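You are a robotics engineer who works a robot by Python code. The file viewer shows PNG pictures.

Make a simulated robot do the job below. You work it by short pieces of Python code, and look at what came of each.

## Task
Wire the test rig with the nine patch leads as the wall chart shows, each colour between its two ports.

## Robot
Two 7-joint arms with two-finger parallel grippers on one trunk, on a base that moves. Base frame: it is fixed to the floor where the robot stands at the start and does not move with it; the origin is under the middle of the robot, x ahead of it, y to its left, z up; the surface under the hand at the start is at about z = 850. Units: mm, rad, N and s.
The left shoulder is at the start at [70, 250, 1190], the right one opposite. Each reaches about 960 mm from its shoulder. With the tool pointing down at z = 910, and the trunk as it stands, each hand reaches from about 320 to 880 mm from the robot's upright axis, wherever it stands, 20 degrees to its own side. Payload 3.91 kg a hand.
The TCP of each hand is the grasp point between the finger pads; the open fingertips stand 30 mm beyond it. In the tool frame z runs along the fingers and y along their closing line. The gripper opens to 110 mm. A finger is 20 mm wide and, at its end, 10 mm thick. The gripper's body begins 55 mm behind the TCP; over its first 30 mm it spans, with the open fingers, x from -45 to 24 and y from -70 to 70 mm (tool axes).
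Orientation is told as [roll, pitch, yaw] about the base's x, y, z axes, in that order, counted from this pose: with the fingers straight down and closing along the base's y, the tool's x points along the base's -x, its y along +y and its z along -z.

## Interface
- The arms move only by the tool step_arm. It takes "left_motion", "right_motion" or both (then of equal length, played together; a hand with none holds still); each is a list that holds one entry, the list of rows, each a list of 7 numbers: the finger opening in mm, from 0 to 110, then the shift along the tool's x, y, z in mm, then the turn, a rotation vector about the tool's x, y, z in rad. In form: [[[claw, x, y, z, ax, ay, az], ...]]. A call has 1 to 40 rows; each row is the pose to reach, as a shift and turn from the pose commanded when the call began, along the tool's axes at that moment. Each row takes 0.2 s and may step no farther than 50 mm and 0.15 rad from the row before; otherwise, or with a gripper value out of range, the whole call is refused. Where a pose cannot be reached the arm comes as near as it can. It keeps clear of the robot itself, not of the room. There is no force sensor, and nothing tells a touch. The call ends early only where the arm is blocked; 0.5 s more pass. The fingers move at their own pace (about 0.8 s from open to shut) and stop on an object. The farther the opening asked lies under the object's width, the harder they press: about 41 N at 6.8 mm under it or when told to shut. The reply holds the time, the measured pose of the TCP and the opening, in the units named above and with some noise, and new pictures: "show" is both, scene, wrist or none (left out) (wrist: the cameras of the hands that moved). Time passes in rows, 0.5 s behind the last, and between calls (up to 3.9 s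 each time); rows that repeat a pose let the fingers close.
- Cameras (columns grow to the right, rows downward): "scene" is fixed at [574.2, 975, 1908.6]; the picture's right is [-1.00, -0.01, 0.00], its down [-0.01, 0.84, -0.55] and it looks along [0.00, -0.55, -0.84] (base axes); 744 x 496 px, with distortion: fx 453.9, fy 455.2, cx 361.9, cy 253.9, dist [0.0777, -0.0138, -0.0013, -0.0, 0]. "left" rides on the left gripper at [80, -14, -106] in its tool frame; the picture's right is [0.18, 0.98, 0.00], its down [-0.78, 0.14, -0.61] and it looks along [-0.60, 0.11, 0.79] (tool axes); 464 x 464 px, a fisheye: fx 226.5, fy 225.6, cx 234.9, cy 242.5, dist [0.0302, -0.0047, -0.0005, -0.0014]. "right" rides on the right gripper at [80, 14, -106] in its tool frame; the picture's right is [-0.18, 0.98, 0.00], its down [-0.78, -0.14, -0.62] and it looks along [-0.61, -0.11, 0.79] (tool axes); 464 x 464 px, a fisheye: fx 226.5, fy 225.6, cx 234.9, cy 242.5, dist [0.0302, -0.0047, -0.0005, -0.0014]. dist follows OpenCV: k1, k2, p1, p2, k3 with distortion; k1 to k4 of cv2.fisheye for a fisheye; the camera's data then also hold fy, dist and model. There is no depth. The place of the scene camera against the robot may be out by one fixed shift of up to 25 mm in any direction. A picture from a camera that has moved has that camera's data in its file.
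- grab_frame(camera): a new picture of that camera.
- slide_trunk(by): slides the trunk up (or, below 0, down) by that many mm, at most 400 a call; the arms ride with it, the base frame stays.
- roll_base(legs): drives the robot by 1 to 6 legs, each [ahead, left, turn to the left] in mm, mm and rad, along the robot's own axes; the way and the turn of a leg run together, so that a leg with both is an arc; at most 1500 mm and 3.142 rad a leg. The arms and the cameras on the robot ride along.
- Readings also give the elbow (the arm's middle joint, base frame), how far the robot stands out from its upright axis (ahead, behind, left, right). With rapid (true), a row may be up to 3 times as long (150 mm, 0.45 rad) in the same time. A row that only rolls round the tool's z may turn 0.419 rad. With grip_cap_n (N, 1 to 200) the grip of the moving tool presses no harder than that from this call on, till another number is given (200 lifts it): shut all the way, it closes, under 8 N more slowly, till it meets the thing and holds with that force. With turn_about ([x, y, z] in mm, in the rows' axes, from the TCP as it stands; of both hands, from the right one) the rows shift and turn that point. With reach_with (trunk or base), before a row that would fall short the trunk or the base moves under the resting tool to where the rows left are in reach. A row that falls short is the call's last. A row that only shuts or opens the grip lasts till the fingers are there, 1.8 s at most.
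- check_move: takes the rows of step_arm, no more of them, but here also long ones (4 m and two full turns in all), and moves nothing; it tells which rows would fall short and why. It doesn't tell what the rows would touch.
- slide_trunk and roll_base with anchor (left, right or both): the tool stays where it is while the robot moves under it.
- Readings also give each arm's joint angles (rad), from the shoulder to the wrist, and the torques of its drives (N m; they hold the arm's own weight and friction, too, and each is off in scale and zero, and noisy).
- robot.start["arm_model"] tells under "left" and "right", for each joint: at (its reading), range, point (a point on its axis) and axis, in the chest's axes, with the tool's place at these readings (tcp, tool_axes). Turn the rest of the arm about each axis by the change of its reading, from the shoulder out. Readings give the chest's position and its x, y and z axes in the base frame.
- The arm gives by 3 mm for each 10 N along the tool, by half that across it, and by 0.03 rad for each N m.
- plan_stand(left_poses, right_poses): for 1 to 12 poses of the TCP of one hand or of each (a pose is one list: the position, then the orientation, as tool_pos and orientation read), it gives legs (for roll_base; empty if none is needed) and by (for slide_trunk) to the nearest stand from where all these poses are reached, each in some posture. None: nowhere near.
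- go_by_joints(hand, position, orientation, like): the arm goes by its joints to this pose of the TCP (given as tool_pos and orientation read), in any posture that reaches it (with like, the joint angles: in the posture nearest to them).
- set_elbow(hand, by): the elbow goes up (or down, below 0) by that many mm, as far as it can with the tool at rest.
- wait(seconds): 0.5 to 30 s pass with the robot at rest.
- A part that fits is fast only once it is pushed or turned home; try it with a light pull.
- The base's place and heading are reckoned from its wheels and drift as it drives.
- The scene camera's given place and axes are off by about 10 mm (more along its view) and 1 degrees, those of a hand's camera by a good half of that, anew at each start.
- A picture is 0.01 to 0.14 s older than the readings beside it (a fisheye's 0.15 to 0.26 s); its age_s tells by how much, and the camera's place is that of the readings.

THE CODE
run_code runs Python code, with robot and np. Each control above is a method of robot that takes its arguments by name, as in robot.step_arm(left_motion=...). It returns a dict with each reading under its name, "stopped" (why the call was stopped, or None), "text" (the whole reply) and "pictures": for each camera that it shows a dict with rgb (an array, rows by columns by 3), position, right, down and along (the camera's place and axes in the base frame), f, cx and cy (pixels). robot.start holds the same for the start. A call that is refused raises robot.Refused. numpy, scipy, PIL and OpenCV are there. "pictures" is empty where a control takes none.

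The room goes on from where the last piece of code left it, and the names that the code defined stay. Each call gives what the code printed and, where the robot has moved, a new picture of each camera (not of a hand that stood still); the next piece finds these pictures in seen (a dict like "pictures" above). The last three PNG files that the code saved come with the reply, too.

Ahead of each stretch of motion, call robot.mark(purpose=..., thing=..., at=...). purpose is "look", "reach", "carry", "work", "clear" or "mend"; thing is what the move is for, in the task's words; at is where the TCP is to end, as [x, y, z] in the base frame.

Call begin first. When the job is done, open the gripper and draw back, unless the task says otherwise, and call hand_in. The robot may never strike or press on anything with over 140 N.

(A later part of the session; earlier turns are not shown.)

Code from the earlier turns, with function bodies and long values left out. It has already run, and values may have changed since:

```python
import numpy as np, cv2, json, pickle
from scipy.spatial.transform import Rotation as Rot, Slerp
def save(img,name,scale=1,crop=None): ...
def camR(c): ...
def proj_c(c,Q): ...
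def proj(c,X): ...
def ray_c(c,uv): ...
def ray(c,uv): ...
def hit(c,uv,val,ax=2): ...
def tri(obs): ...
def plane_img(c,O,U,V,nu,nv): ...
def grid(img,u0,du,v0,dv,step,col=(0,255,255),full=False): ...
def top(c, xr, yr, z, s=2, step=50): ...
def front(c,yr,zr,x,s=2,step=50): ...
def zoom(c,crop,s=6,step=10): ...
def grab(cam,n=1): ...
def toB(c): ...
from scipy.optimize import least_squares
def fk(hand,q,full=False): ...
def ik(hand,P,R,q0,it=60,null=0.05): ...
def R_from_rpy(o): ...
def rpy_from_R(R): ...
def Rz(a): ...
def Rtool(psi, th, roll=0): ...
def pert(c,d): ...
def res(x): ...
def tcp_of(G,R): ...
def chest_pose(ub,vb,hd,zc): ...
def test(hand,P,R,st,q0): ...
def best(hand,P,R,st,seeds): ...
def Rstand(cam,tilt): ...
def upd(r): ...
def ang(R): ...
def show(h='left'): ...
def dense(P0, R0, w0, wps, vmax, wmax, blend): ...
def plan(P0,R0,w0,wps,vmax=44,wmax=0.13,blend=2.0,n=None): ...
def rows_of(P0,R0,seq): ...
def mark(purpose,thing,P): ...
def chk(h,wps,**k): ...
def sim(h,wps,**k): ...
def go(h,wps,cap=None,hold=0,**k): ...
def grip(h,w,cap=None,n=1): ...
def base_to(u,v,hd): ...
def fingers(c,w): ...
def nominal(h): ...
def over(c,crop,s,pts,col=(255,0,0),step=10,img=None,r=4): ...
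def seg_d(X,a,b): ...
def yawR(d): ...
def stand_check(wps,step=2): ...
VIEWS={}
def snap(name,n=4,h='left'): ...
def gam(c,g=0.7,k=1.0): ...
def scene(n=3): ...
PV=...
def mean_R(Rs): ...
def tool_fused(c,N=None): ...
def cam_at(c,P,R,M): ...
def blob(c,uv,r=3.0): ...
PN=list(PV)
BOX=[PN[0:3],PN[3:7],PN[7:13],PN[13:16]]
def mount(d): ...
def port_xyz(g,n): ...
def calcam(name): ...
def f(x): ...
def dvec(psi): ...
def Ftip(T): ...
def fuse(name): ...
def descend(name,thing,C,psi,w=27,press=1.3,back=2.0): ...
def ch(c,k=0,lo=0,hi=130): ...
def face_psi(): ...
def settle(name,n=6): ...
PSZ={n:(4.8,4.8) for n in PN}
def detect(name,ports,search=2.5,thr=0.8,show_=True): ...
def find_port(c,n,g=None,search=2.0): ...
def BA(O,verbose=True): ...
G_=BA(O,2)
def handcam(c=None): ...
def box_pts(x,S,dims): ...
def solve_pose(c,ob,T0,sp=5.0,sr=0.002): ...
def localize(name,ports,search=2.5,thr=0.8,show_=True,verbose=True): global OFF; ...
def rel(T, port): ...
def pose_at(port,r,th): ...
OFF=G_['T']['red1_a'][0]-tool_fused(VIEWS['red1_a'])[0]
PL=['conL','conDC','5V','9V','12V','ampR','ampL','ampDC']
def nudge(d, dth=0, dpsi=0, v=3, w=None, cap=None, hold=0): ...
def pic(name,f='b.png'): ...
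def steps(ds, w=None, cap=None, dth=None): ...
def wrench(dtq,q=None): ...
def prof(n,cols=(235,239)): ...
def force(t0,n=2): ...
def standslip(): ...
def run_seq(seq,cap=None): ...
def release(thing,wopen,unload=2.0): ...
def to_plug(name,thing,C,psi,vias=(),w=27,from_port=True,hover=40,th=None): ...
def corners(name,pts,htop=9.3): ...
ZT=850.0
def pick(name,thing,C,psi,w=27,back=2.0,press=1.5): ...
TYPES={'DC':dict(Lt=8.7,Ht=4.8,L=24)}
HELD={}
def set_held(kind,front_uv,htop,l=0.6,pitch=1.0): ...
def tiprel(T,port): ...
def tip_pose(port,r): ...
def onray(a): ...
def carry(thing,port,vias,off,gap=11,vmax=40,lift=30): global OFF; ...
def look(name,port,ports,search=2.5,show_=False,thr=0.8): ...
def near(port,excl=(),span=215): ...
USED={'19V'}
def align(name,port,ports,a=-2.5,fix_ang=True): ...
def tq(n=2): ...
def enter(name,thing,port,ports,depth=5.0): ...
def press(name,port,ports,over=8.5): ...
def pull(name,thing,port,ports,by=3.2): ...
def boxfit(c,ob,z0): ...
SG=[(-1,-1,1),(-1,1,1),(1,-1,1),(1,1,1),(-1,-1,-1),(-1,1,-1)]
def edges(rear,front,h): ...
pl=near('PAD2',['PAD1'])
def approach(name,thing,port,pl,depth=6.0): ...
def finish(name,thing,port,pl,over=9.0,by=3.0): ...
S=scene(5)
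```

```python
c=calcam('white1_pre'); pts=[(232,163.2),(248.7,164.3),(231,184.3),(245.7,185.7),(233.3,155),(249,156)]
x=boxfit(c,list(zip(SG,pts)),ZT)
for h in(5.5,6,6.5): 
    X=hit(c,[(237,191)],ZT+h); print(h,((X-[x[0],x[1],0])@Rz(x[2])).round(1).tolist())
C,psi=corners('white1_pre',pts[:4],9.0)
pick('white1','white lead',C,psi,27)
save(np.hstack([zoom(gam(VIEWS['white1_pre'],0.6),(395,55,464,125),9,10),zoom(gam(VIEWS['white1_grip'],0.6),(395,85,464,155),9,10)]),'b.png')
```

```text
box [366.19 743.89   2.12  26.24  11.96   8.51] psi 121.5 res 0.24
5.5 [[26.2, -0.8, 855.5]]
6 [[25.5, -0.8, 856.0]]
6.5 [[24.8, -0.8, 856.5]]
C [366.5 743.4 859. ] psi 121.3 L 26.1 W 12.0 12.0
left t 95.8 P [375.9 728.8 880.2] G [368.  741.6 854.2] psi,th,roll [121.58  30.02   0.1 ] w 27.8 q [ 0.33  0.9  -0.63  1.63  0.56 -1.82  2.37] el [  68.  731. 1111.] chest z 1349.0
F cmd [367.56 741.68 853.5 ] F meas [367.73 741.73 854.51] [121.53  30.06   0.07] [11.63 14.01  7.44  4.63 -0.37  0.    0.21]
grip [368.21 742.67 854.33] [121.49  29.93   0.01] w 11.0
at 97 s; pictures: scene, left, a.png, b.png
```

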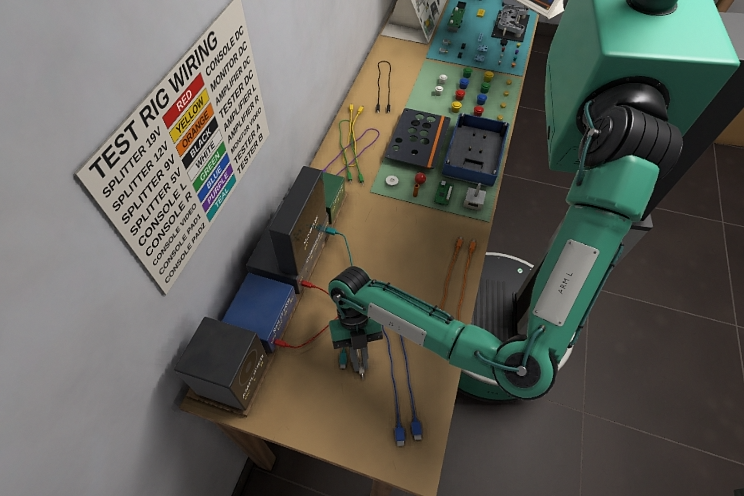

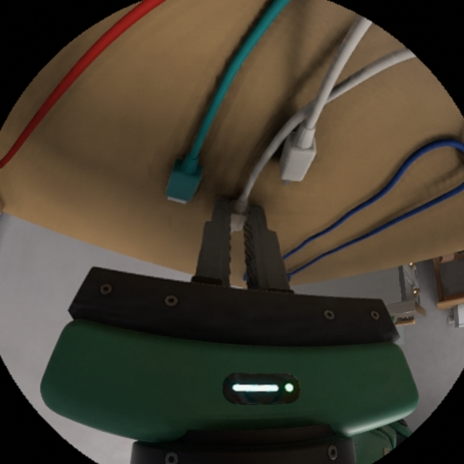

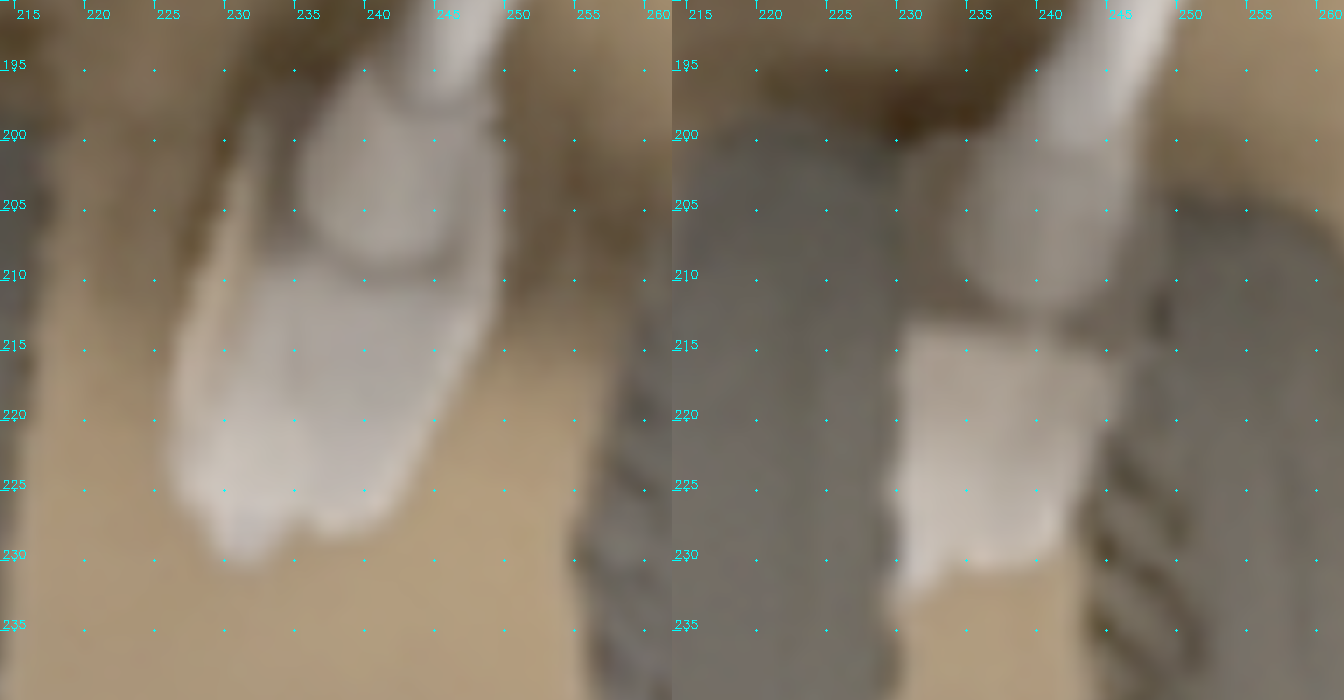

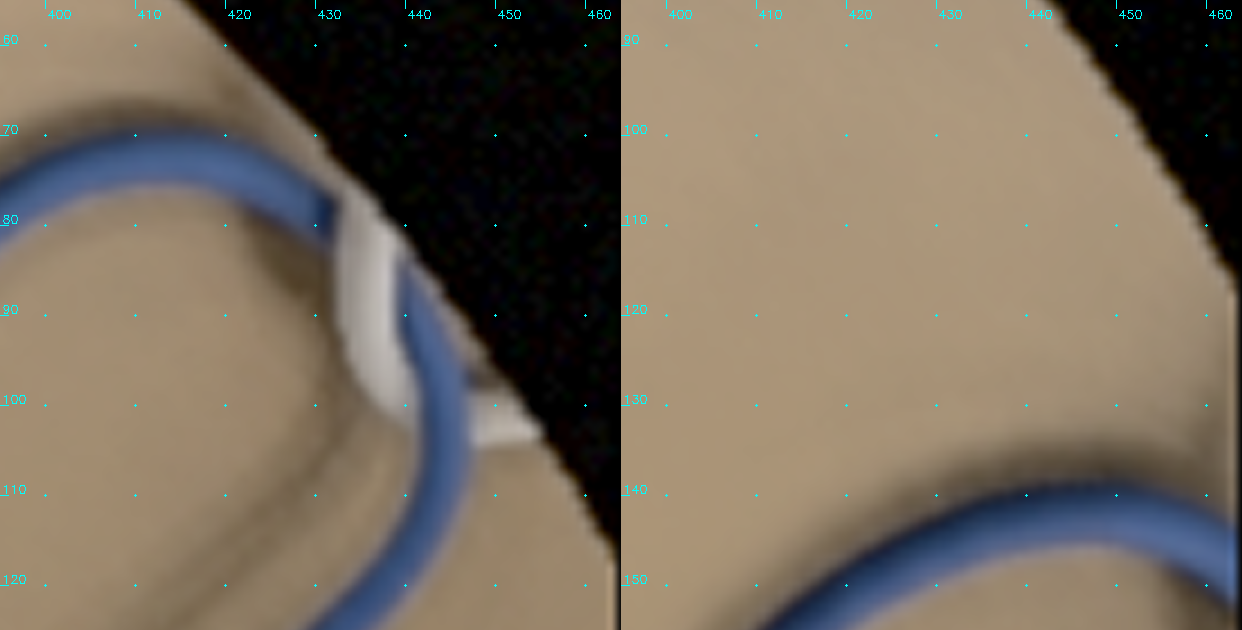

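```python
LS=4.0; LW,LH=17,8; LZ=18.3
def label_xyz(n): return port_xyz(G_,n)+[0,0,LZ]
def occl(c):
    m=np.zeros((464,464),np.uint8); w=c['w']
    cv2.fillPoly(m,[np.array([[88,262],[230,282],[388,294],[425,380],[420,464],[35,464],[35,370]])],1)
    for s in(-1,1):
        pts=proj(G_['M'],[[x,s*(w/2+t),z] for x in(-11,11) for t,z in((0,31),(12,31),(19,2),(22,-52),(0,-52))])
        cv2.fillConvexPoly(m,cv2.convexHull(pts.astype(np.int32)),1)
    cv2.fillPoly(m,[np.array([[222,190],[256,190],[250,236],[222,236]])],1)
    yy,xx=np.mgrid[:464,:464]; m[np.hypot(xx-235,yy-242)>240]=1; m[:2]=m[-2:]=1; m[:,:2]=m[:,-2:]=1
    return m
def lab_patch(c,n,mg=0):
    X=label_xyz(n); a,b=LW+mg,LH+mg; U=-np.array([G_['k'],1,0])/LS; V=np.array([0,0,-1/LS])
    O_=X-U*a*LS-V*b*LS; nu,nv=int(2*a*LS)+1,int(2*b*LS)+1
    g=dict(c); g['rgb']=c['rgb'][...,:2].astype(np.float32).mean(2)
    return plane_img(g,O_,U,V,nu,nv)
def lab_vis(c,n,m):
    X=label_xyz(n); hw=15.5 if n in('PAD1','PAD2','conV','monV','19V','12V') else (13 if n in('9V','5V') or 'DC' in n else 8)
    p=proj(c,[X+[0,i,j] for i in np.linspace(-hw,hw,9) for j in(-7,0,7)]).round().astype(int)
    return (p>=0).all() and (p<464).all() and not m[p[:,1],p[:,0]].any(),hw
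TEMPL={}
def learn(names):
    for name in names:
        c=calcam(name); m=occl(c)
        for n in PN:
            ok,hw=lab_vis(c,n,m)
            if not ok: continue
            X=label_xyz(n); p=proj(c,[X,X+[0,1,0],X+[0,0,1]]); res=min(np.linalg.norm(p[1]-p[0]),np.linalg.norm(p[2]-p[0]))
            if res>TEMPL.get(n,dict(res=0))['res']+0.01:
                k=int((LW-hw)*LS); t=lab_patch(c,n); TEMPL[n]=dict(res=res,img=t[:,k:t.shape[1]-k].copy(),src=name,k=k)
def find_label(c,n,m,search):
    if n not in TEMPL or not lab_vis(c,n,m)[0]: return None,0
    t=TEMPL[n]; mg=int(np.ceil(search))+1; p=lab_patch(c,n,mg); p=p[:,t['k']:p.shape[1]-t['k']]
    hp=lambda a:cv2.GaussianBlur(a,(0,0),1.5)
    r=cv2.matchTemplate(hp(p),hp(t['img']),cv2.TM_CCOEFF_NORMED); y,x=np.unravel_index(r.argmax(),r.shape)
    if not(0<x<r.shape[1]-1 and 0<y<r.shape[0]-1): return None,0
    f=lambda l,c_,r_:(l-r_)/(2*(l-2*c_+r_))
    dx=(x+f(*r[y,x-1:x+2]))/LS-mg; dy=(y+f(*r[y-1:y+2,x]))/LS-mg
    return proj(c,label_xyz(n)-dx*np.array([G_['k'],1,0])-[0,0,dy])[0],float(r.max())
def lm_xyz(n): return label_xyz(n[1:]) if n[0]=='#' else port_xyz(G_,n)
def solve_pose(c,ob,T0,sp=5.0,sr=0.002):
    ns=list(ob); X=np.array([lm_xyz(n) for n in ns]); U=np.array([ob[n] for n in ns]); sg=np.array([0.15 if n[0]=='#' else 0.12 for n in ns])[:,None]
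    def T(x): return T0[0]+x[:3],Rot.from_rotvec(x[3:]).as_matrix()@T0[1]
    def f(x): return np.r_[((proj(cam_at(c,*T(x),G_['M']),X)-U)/sg).ravel(),x[:3]/sp,x[3:]/np.array([0.003,sr,0.003])]
    s=least_squares(f,np.zeros(6),loss='soft_l1',f_scale=5); s=least_squares(f,s.x,loss='cauchy',f_scale=1.5); return T(s.x),s.fun[:-6].reshape(-1,2)*sg,s.x
def landmarks(name,ports,search,thr):
    c=calcam(name); m=occl(c); ob={}; cv=c['position'][1]
    for n in PN:
        if abs(PV[n]-cv)>230: continue
        uv,sc=find_label(c,n,m,search)
        if uv is not None and sc>0.8: ob['#'+n]=uv
    if search<=3:
        for n in ports:
            X=port_xyz(G_,n); a,b=PSZ[n]; p=proj(c,[X+[0,i*a,j*b] for i in(-1,0,1) for j in(-1,1)]).round().astype(int)
            if (p<0).any() or (p>463).any() or m[p[:,1],p[:,0]].any(): continue
            uv,sc=find_port(c,n,search=search)
            if uv is not None and sc>thr: ob[n]=uv
    return ob
def localize(name,ports,search=2.5,thr=0.85,show_=False,verbose=True):
    global OFF
    c=VIEWS[name]; T0=tool_fused(c); Tp=(T0[0]+OFF,T0[1]); G_['T'][name]=Tp
    for s_ in (max(search,4),1.5,1.0):
        ob=landmarks(name,ports,s_,thr)
        if len(ob)>=2: T,e,x=solve_pose(c,ob,Tp); G_['T'][name]=T
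    if len(ob)<3: raise Exception('too few landmarks: %s'%list(ob))
    c['ob']=ob; OFF=T[0]-T0[0]; en=np.hypot(*e.T)
    if verbose: print(name,'n',len(ob),'median %.2f max %.2f'%(np.median(en),en.max()),[n for n,q in zip(ob,en) if q>0.4],'OFF',OFF.round(1),'drot',x[3:].round(4))
    if show_: save(over(gam(c),(0,120,464,330),3.2,proj(calcam(name),[lm_xyz(n) for n in ob]),step=0),'ports.png')
    return T
learn(['v1','red1_pre','red1_a','red1_b','red1_f','red2_a','red2_b','red2_d','teal1_a','teal1_b','teal1_d'])
print({n:(round(t['res'],2),t['src']) for n,t in TEMPL.items()})
save(np.hstack([cv2.normalize(t['img'],None,0,255,cv2.NORM_MINMAX).astype(np.uint8) for t in TEMPL.values()]),'a.png')
for nm,port,pl_ in(('red1_e','19V',PL),('red2_c','conDC',[]),('teal1_c','PAD2',[])):
    T1=G_['T'][nm]; OFF=T1[0]-tool_fused(VIEWS[nm])[0]+[2,-2,1]; T2=localize(nm,[]); print((Ftip(T2)-Ftip(T1)).round(2)); G_['T'][nm]=T1
TYPES['RCA']=dict(Lt=12.0,Ht=4.8,L=26)
edges((238,214.3),(236,230.7),3.2); set_held('RCA',(236,230.6),3.2)
```

```text
{'ampDC': (np.float64(0.77), 'red1_a'), 'ampL': (np.float64(0.93), 'red1_a'), 'ampR': (np.float64(1.12), 'red1_f'), '19V': (np.float64(0.63), 'red2_b'), '5V': (np.float64(1.12), 'red2_d'), 'conL': (np.float64(0.72), 'teal1_b'), 'PAD2': (np.float64(0.74), 'red2_a'), 'tDC': (np.float64(1.28), 'teal1_d'), 'tA': (np.float64(1.13), 'teal1_d'), 'tB': (np.float64(0.95), 'teal1_d'), 'monDC': (np.float64(0.67), 'v1'), 'conV': (np.float64(1.09), 'red2_d'), 'PAD1': (np.float64(0.91), 'red2_d'), 'monV': (np.float64(0.64), 'red1_pre'), '9V': (np.float64(1.26), 'red1_f'), 'conDC': (np.float64(0.77), 'red1_b'), '12V': (np.float64(0.76), 'red2_b'), 'conR': (np.float64(1.26), 'red2_d')}
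red1_e n 7 median 0.10 max 0.23 [] OFF [4.1 4.2 0.2] drot [-0.0005  0.     -0.0011]
[-0.14  0.03  0.09]
red2_c n 7 median 0.06 max 0.32 [] OFF [ 3.4 -0.5 -0.5] drot [-0.0004  0.     -0.    ]
[ 0.01  0.03 -0.01]
teal1_c n 7 median 0.08 max 0.19 [] OFF [ 3.  -5.1 -0.4] drot [ 0.0009  0.     -0.0014]
[-0.24  0.08  0.13]
rear a -6.1 front a 19.2 L 25.2
shoulder a 19.0 tip [30.99  0.6  -1.81] slope 0.45
at 97 s; pictures: a.png
```

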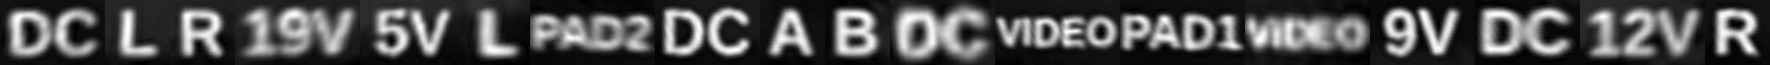

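```python
fuse('white1_grip')
carry('white lead to AMPLIFIER L','ampL',[([390,800,945],80),([450,850,940],25)],[4.5,6,0],gap=13,vmax=36)
pl=near('ampL'); look('white1_a','ampL',pl,6,True); pic('white1_a')
S=scene(4); save(top(gam(S),(130,620),(200,960),856,2,50),'a.png')
```

```text
sim rows 23 q end [ 0.58  1.11 -0.84  1.22  1.4  -0.73 -0.22] min margin 0.18 err 0.0
left t 102.0 P [514.9 856.  917. ] G [530.4 856.2 891.3] psi,th,roll [ 0.57 30.94  0.1 ] w 10.8 q [ 0.52  1.11 -0.76  1.23  1.36 -0.74 -0.22] el [  70.  780. 1192.] chest z 1352.0
white1_a n 7 median 0.16 max 0.39 [] OFF [4.1 6.2 0.1] drot [ 0.002  -0.0003 -0.0004]
  tip [-15.12   0.68   4.95] off ray [ 0.68 -1.92] ang [ 0.13 31.03  0.15] w 10.8
at 102 s; pictures: scene, left, ports.png, b.png, a.png
```

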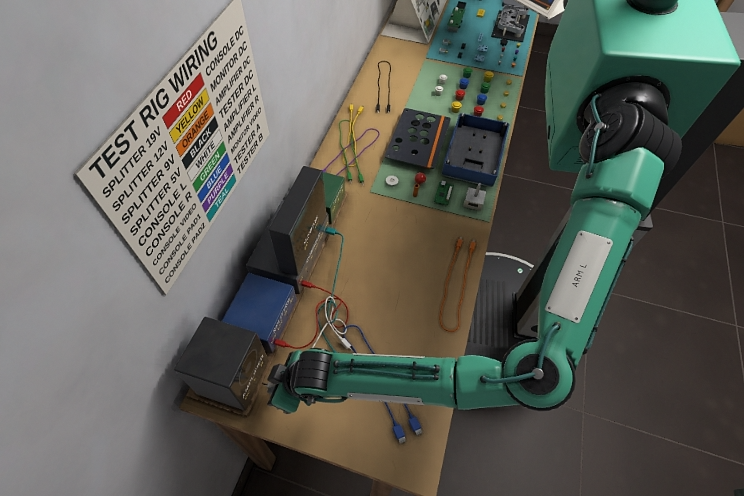

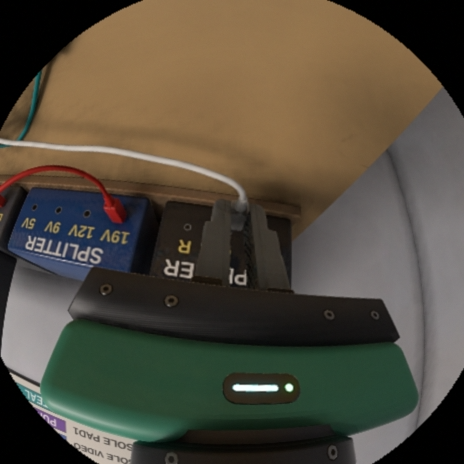

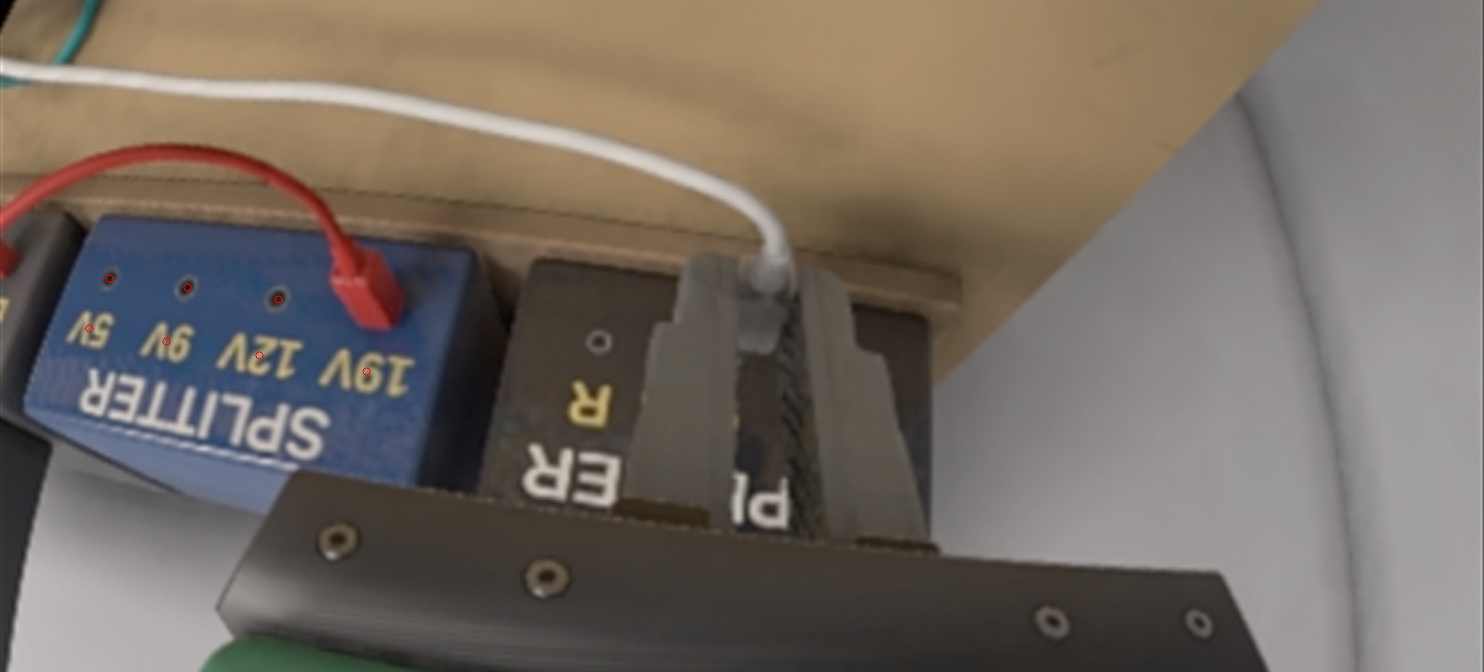

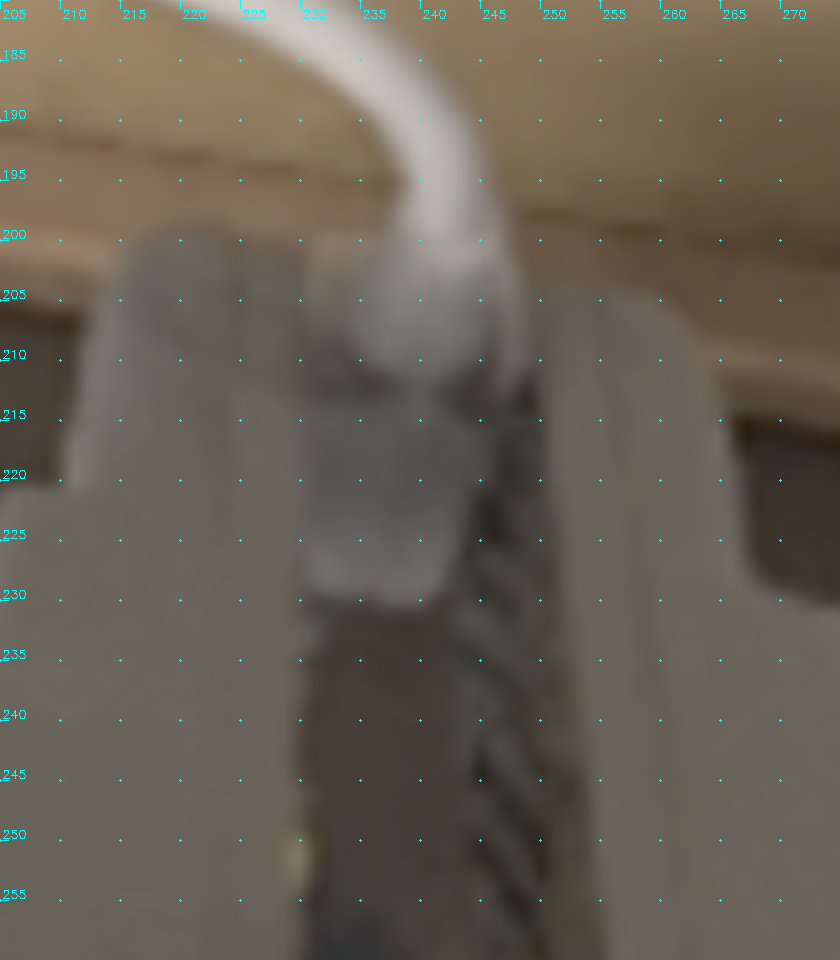

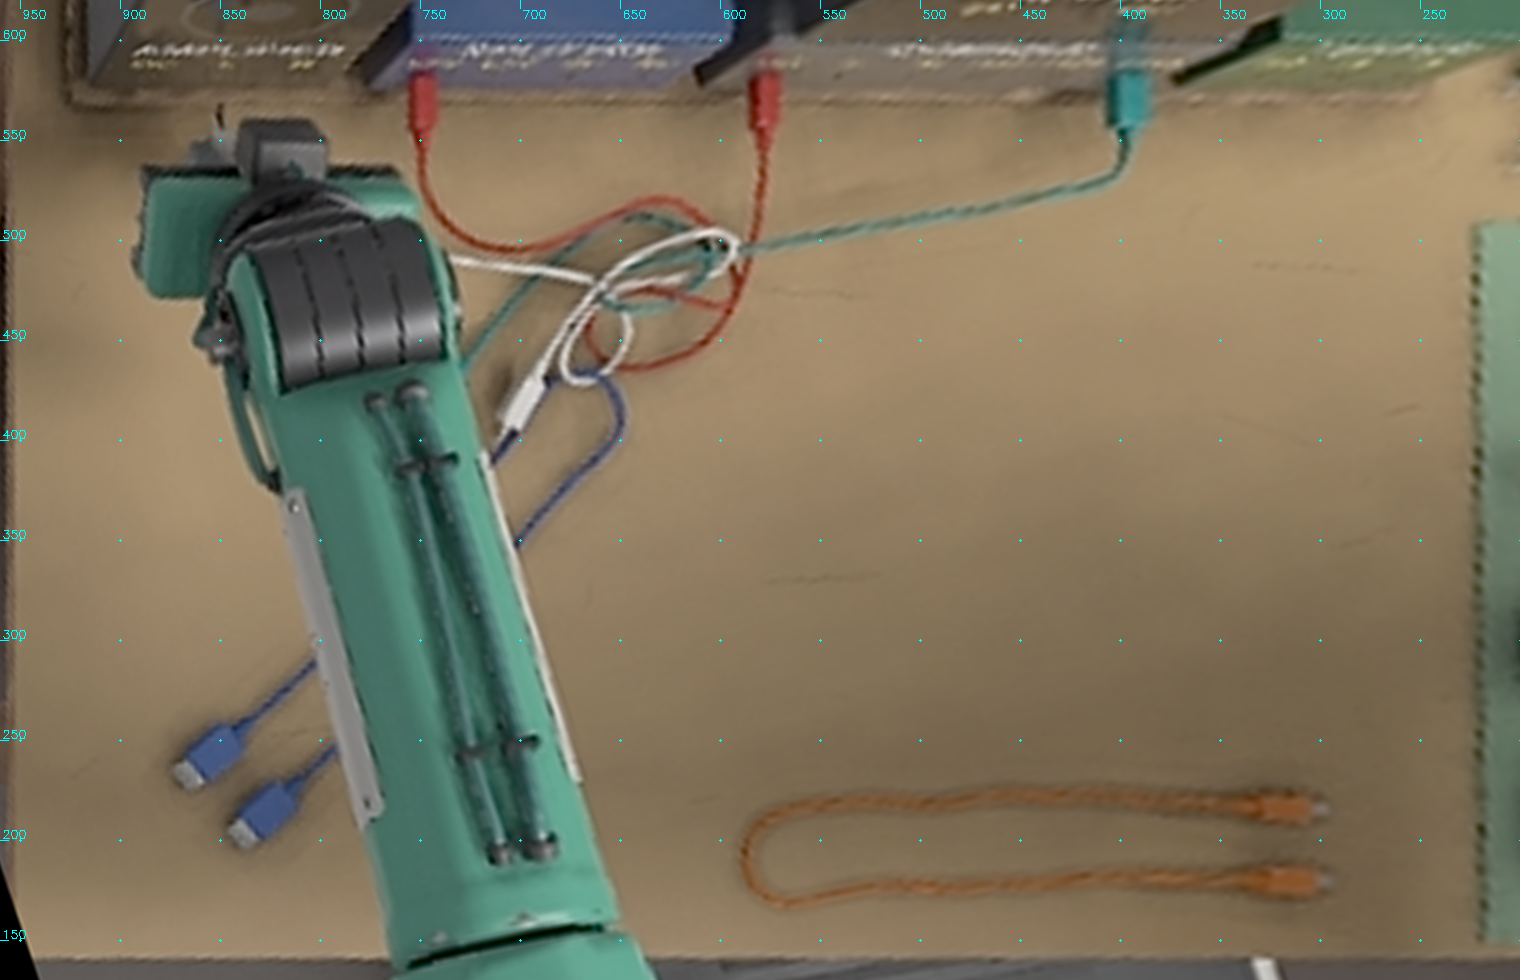

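```python
def occl(c):
    m=np.zeros((464,464),np.uint8); w=c['w']
    cv2.fillPoly(m,[np.array([[88,264],[230,284],[386,296],[425,380],[420,464],[35,464],[35,370]])],1)
    for s in(-1,1):
        for sec in(((0,31),(11.5,31),(12,10),(0,10)),((0,12),(16.5,12),(17,-30),(0,-30))):
            pts=proj(G_['M'],[[x,s*(w/2+t),z] for x in(-10,10) for t,z in sec])
            cv2.fillConvexPoly(m,cv2.convexHull(pts.round().astype(np.int32)),1)
    cv2.fillPoly(m,[np.array([[222,190],[256,190],[250,236],[222,236]])],1)
    yy,xx=np.mgrid[:464,:464]; m[np.hypot(xx-235,yy-242)>240]=1; m[:2]=m[-2:]=1; m[:,:2]=m[:,-2:]=1
    return m
c=dict(gam(VIEWS['white1_a'])); im=c['rgb'].copy(); im[...,2]=np.where(occl(c)>0,160,im[...,2]); save(zoom(im,(140,170,330,310),5,10),'a.png')
T=localize('white1_a',pl,4,show_=True); fuse('white1_a'); HELD['r']=tiprel(T,'ampL'); print(HELD['r'].round(2),list(VIEWS['white1_a']['ob']))
```

```text
white1_a n 8 median 0.11 max 0.54 ['#19V', '#12V'] OFF [3.  7.2 0.4] drot [ 0.0015 -0.0006  0.0001]
[-16.2    1.62   5.25] ['#19V', '#12V', '#9V', '#5V', 'ampR', '12V', '9V', '5V']
at 102 s; pictures: a.png, ports.png
```

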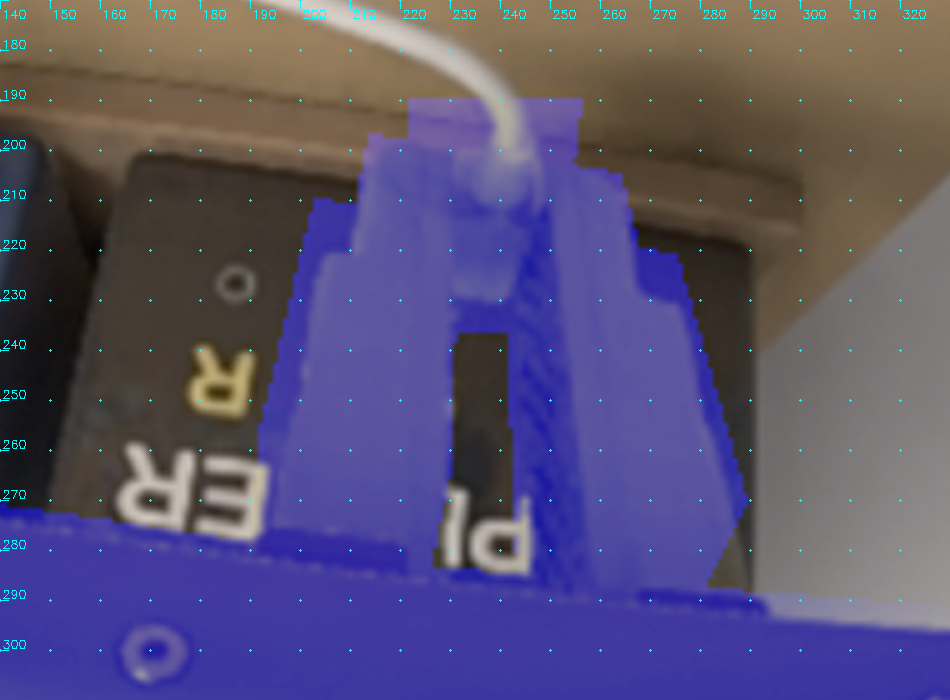

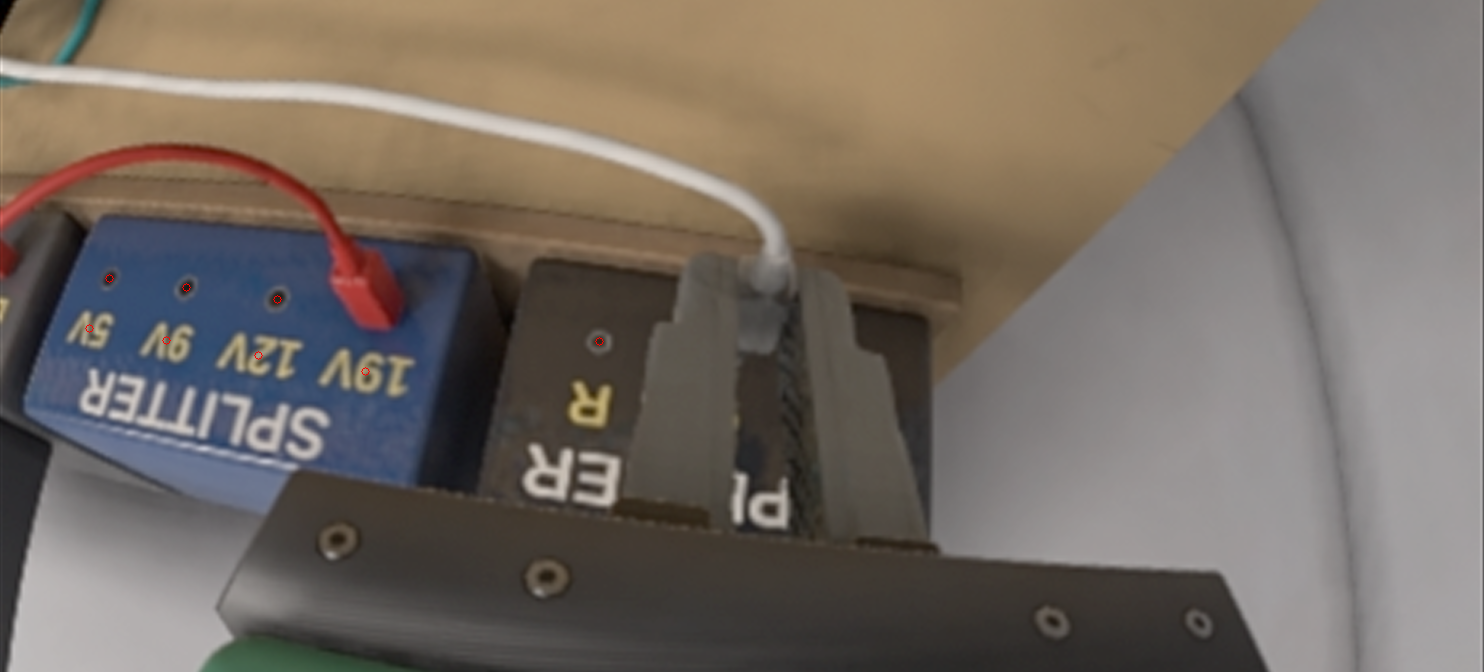

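```python
VS=['v1','red1_pre','red1_a','red1_d','red2_a','red2_c','teal1_a','teal1_c','white1_a']
OB={}
for v in VS:
    used=set() if v in('v1','red1_pre') else {'19V'}|({'conDC'} if v[:4]!='red1' else set())|({'PAD2'} if v[:3]!='red' else set())
    c=calcam(v); m=occl(c); ob={}
    for n in PN:
        if n in used or (v!='v1' and v!='red1_pre' and abs(PV[n]-c['position'][1])>215): continue
        X=port_xyz(G_,n); a,b=PSZ[n]; p=proj(c,[X+[0,i*a,j*b] for i in(-1,0,1) for j in(-1,1)]).round().astype(int)
        if (p<0).any() or (p>463).any() or m[p[:,1],p[:,0]].any(): continue
        uv,sc=find_port(c,n,search=1.5)
        if uv is not None and sc>0.87: ob[n]=uv
    OB[v]=ob; print(v,list(ob))
def refit():
    T0={v:tool_fused(VIEWS[v]) for v in VS}; g0=dict(G_)
    def unpack(x):
        g=dict(g0); g['pv']=dict(g0['pv'])
        for b,dx in zip((BOX[0],BOX[1],BOX[3],['monDC'],['monV']),x[:5]):
            for n in b: g['pv'][n]+=dx
        g['zmon']+=x[5]; g['umon']+=x[6]; g['k']+=x[7]
        return g,{v:(T0[v][0]+x[8+6*i:11+6*i],Rot.from_rotvec(x[11+6*i:14+6*i]).as_matrix()@T0[v][1]) for i,v in enumerate(VS)}
    def f(x):
        g,T=unpack(x); r=[]
        for i,v in enumerate(VS):
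            r+=list((proj(cam_at(VIEWS[v],*T[v],G_['M']),[port_xyz(g,n) for n in OB[v]])-np.array(list(OB[v].values()))).ravel()/0.1)
            r+=list(x[8+6*i:11+6*i]/[4,5,1])+list(x[11+6*i:14+6*i]/0.002)
        return np.r_[r,x[:6]/2,(g['umon'])/2]
    s=least_squares(f,np.zeros(8+6*len(VS)),x_scale='jac'); s=least_squares(f,s.x,loss='soft_l1',x_scale='jac'); print(s.cost,s.x[:8].round(4)); print(s.x[8:].reshape(-1,6).round(4))
    return unpack(s.x)
g,T=refit()
```

```text
v1 ['ampL', '19V', '12V', '5V', 'conL', 'conR', 'PAD1', 'PAD2', 'tDC', 'tA', 'tB', 'monDC']
red1_pre ['conV', 'PAD1', 'PAD2', 'tDC', 'tA', 'monV']
red1_a ['ampDC', 'ampL', 'ampR', '12V', '9V', '5V', 'conDC', 'conL']
red1_d ['ampL', 'ampR', '12V', '9V', '5V', 'conDC', 'conL']
red2_a ['12V', '9V', '5V', 'conL', 'conR', 'conV', 'PAD1', 'PAD2']
red2_c ['12V', '9V', '5V', 'conL', 'conR', 'conV', 'PAD1', 'PAD2']
teal1_a ['conL', 'conR', 'conV', 'tDC', 'tA', 'tB']
teal1_c ['conL', 'conR', 'conV', 'tDC', 'tA', 'tB']
white1_a ['ampR', '12V', '9V', '5V']
24.370779663885198 [ 0.1954  0.1652 -0.0941  0.069   0.1099  0.0725 -0.3449 -0.0007]
[[-0.2171 -0.9216  0.3194 -0.001  -0.0003  0.0014]
 [-1.3089 -2.2643  0.2535 -0.     -0.0003  0.0006]
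 [ 3.3917  3.7366 -0.4725 -0.0004  0.0001 -0.0007]
 [ 3.791   4.1869  0.1172  0.0003 -0.      0.0003]
 [ 2.717  -1.5962  0.0574 -0.     -0.     -0.001 ]
 [ 3.2845 -0.5412 -0.4147 -0.      0.      0.0013]
 [ 3.1319 -5.5026 -0.8247 -0.0002  0.0001 -0.0001]
 [ 3.3478 -5.2853 -0.4923  0.001   0.0001 -0.0008]
 [ 3.2195  7.4148  0.2858  0.0008 -0.0001 -0.0006]]
at 102 s; pictures: none, as the robot has not moved
```

```python
for k in('pv','zmon','umon','k'): G_[k]=g[k]
G_['T'].update(T)
LU=0
def label_xyz(n): return port_xyz(G_,n)+[-LU,0,LZ]
for LU in(0,0.4,0.8,1.2,1.6):
    TEMPL.clear(); learn(VS); E=[]
    for v in VS[2:]:
        c=calcam(v); m=occl(c)
        for n in PN:
            if n in TEMPL and TEMPL[n]['src']!=v and abs(PV[n]-c['position'][1])<230:
                uv,sc=find_label(c,n,m,1.5)
                if uv is not None and sc>0.8: E.append(uv-proj(c,label_xyz(n))[0])
    E=np.array(E); print(LU,len(E),np.sqrt((E**2).mean(0)).round(3))
```

```text
0 32 [0.246 0.044]
0.4 32 [0.562 0.054]
0.8 32 [0.883 0.085]
1.2 30 [1.128 0.115]
1.6 25 [1.272 0.145]
at 102 s; pictures: none, as the robot has not moved
```

```python
for LU in(-0.5,-0.2,-0.3):
    TEMPL.clear(); learn(VS); E=[]
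    for v in VS[2:]:
        c=calcam(v); m=occl(c)
        for n in PN:
            if n in TEMPL and TEMPL[n]['src']!=v and abs(PV[n]-c['position'][1])<230:
                uv,sc=find_label(c,n,m,1.5)
                if uv is not None and sc>0.8: E.append(uv-proj(c,label_xyz(n))[0])
    E=np.array(E); print(LU,len(E),np.sqrt((E**2).mean(0)).round(3))
T=localize('white1_a',pl,4); fuse('white1_a'); HELD['r']=tiprel(T,'ampL'); print(HELD['r'].round(2))
set_held('RCA',(236,230.4),3.2); HELD['r']=tiprel(T,'ampL')
approach('white1','white lead into AMPLIFIER L','ampL',pl,6.0)
```

```text
-0.5 32 [0.17  0.072]
-0.2 32 [0.1   0.052]
-0.3 32 [0.061 0.057]
white1_a n 8 median 0.03 max 0.09 [] OFF [3.2 7.4 0.3] drot [ 0.0007 -0.0001 -0.0008]
[-15.82   1.64   5.1 ]
shoulder a 18.6 tip [30.65  0.6  -1.81] slope 0.46
Traceback (most recent call last):
  File "code68", line 13, in <module>
    approach('white1','white lead into AMPLIFIER L','ampL',pl,6.0)
    ~~~~~~~~^^^^^^^^^^^^^^^^^^^^^^^^^^^^^^^^^^^^^^^^^^^^^^^^^^^^^^
  File "code59", line 4, in approach
    r=align(name+'_b',port,pl); e=(r-onray(r[0]))[1:]
  File "code52", line 4, in align
    R=Rtool(face_psi(),HELD['th']) if fix_ang and np.abs(HELD['ang']-[0,HELD['th'],0]).max()>0.7 else s['R']
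                                                         ~~~~^^^^^^^
KeyError: 'ang'
at 102 s; pictures: none, as the robot has not moved
```

```python
def reread(name,port):
    T=G_['T'][name]; HELD['r']=tiprel(T,port); a=ang(T[1]); a[0]-=face_psi(); HELD['ang']=a; print(HELD['r'].round(2),a.round(2))
reread('white1_a','ampL')
approach('white1','white lead into AMPLIFIER L','ampL',pl,6.0)
```

```text
[-16.17   1.64   5.1 ] [ 0.07 31.02  0.08]
white1_b n 8 median 0.06 max 0.14 [] OFF [ 2.9  6.7 -0. ] drot [-0.0007  0.     -0.0007]
  tip [-2.24 -1.43  1.22] off ray [-1.43  0.2 ] ang [ 0.03 30.99  0.04] w 10.8
off line, stop
at 105 s; pictures: scene, left
```

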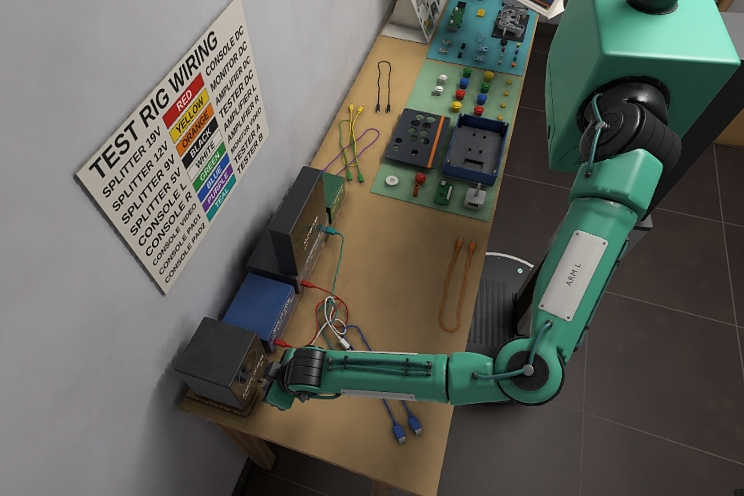

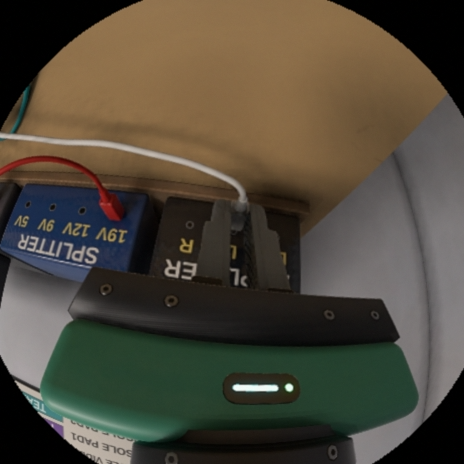

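```python
def approach(name,thing,port,pl,depth=6.0,first=True):
    if first: r=align(name+'_b',port,pl)
    r=HELD['r']
    for i in range(2):
        e=(r-onray(r[0]))[1:]
        if np.abs(e).max()<0.8: break
        r=align(name+'_b%d'%i,port,pl,a=min(r[0]+0.6,-1.3))
    e=(r-onray(r[0]))[1:]
    if np.abs(e).max()>1.0: print('off line, stop'); pic(name+'_b'); return False
    r=enter(name+'_c',thing,port,pl,depth); pic(name+'_c'); return True
approach('white1','white lead into AMPLIFIER L','ampL',pl,6.0,False)
```

```text
white1_b0 n 8 median 0.04 max 0.11 [] OFF [ 3.8  7.1 -0.8] drot [-0.0006  0.0001 -0.0007]
  tip [-2.01  0.16  0.52] off ray [ 0.16 -0.4 ] ang [ 0.05 31.03  0.  ] w 10.8
white1_c n 9 median 0.06 max 0.13 [] OFF [ 3.3  6.5 -0.2] drot [ 0.0002  0.0002 -0.0001]
  tip [5.65 0.11 0.22] off ray [0.11 2.79] ang [-0.02 31.05  0.05] w 10.8
  force [ 3.   0.1 -1.4]
at 107 s; pictures: scene, left, b.png
```

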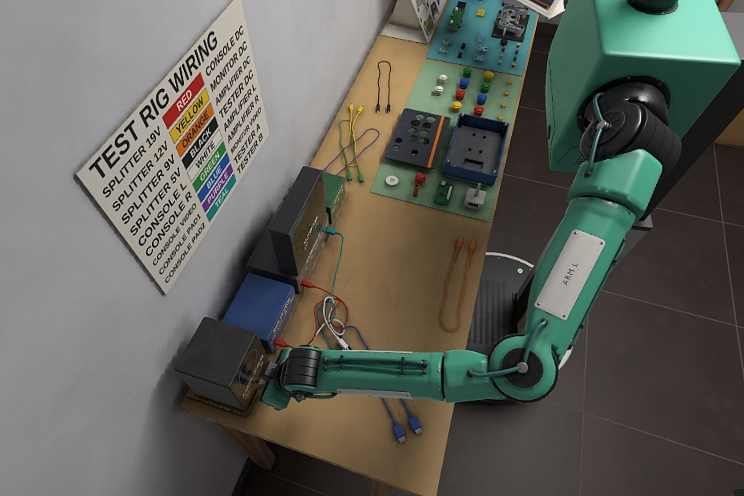

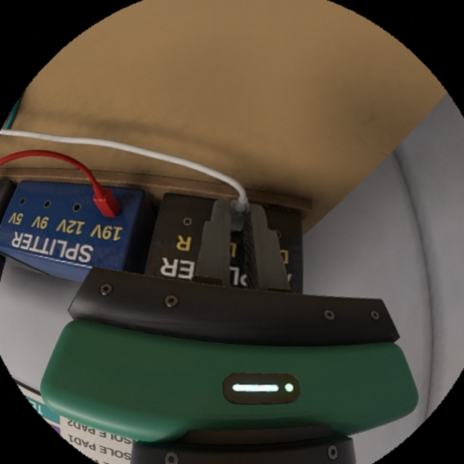

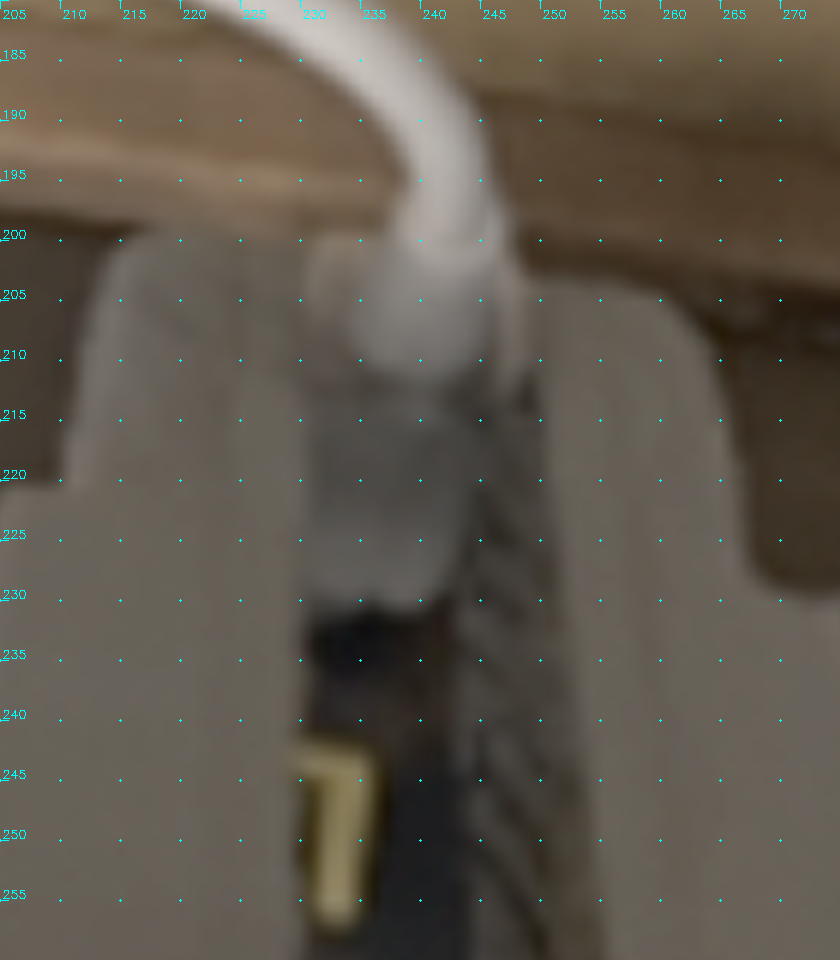

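```python
finish('white1','white lead in AMPLIFIER L','ampL',pl)
S=scene(5); save(top(gam(S),(330,600),(520,800),860,4.5,25),'a.png'); standslip()
```

```text
white1_d n 8 median 0.06 max 0.10 [] OFF [ 4.6  7.3 -0.1] drot [-0.0012  0.0001 -0.0001]
  tip [13.27  0.1   0.04] off ray [0.1  6.08] ang [-0.19 30.26 -0.08] w 10.8
  expected home 11.5 force [17.2  2.6 -1.9]
depth not as expected, stop
stand shift px -0.01 0.09 ncc 1.00 w 2.6
at 109 s; pictures: scene, left, b.png, a.png
```

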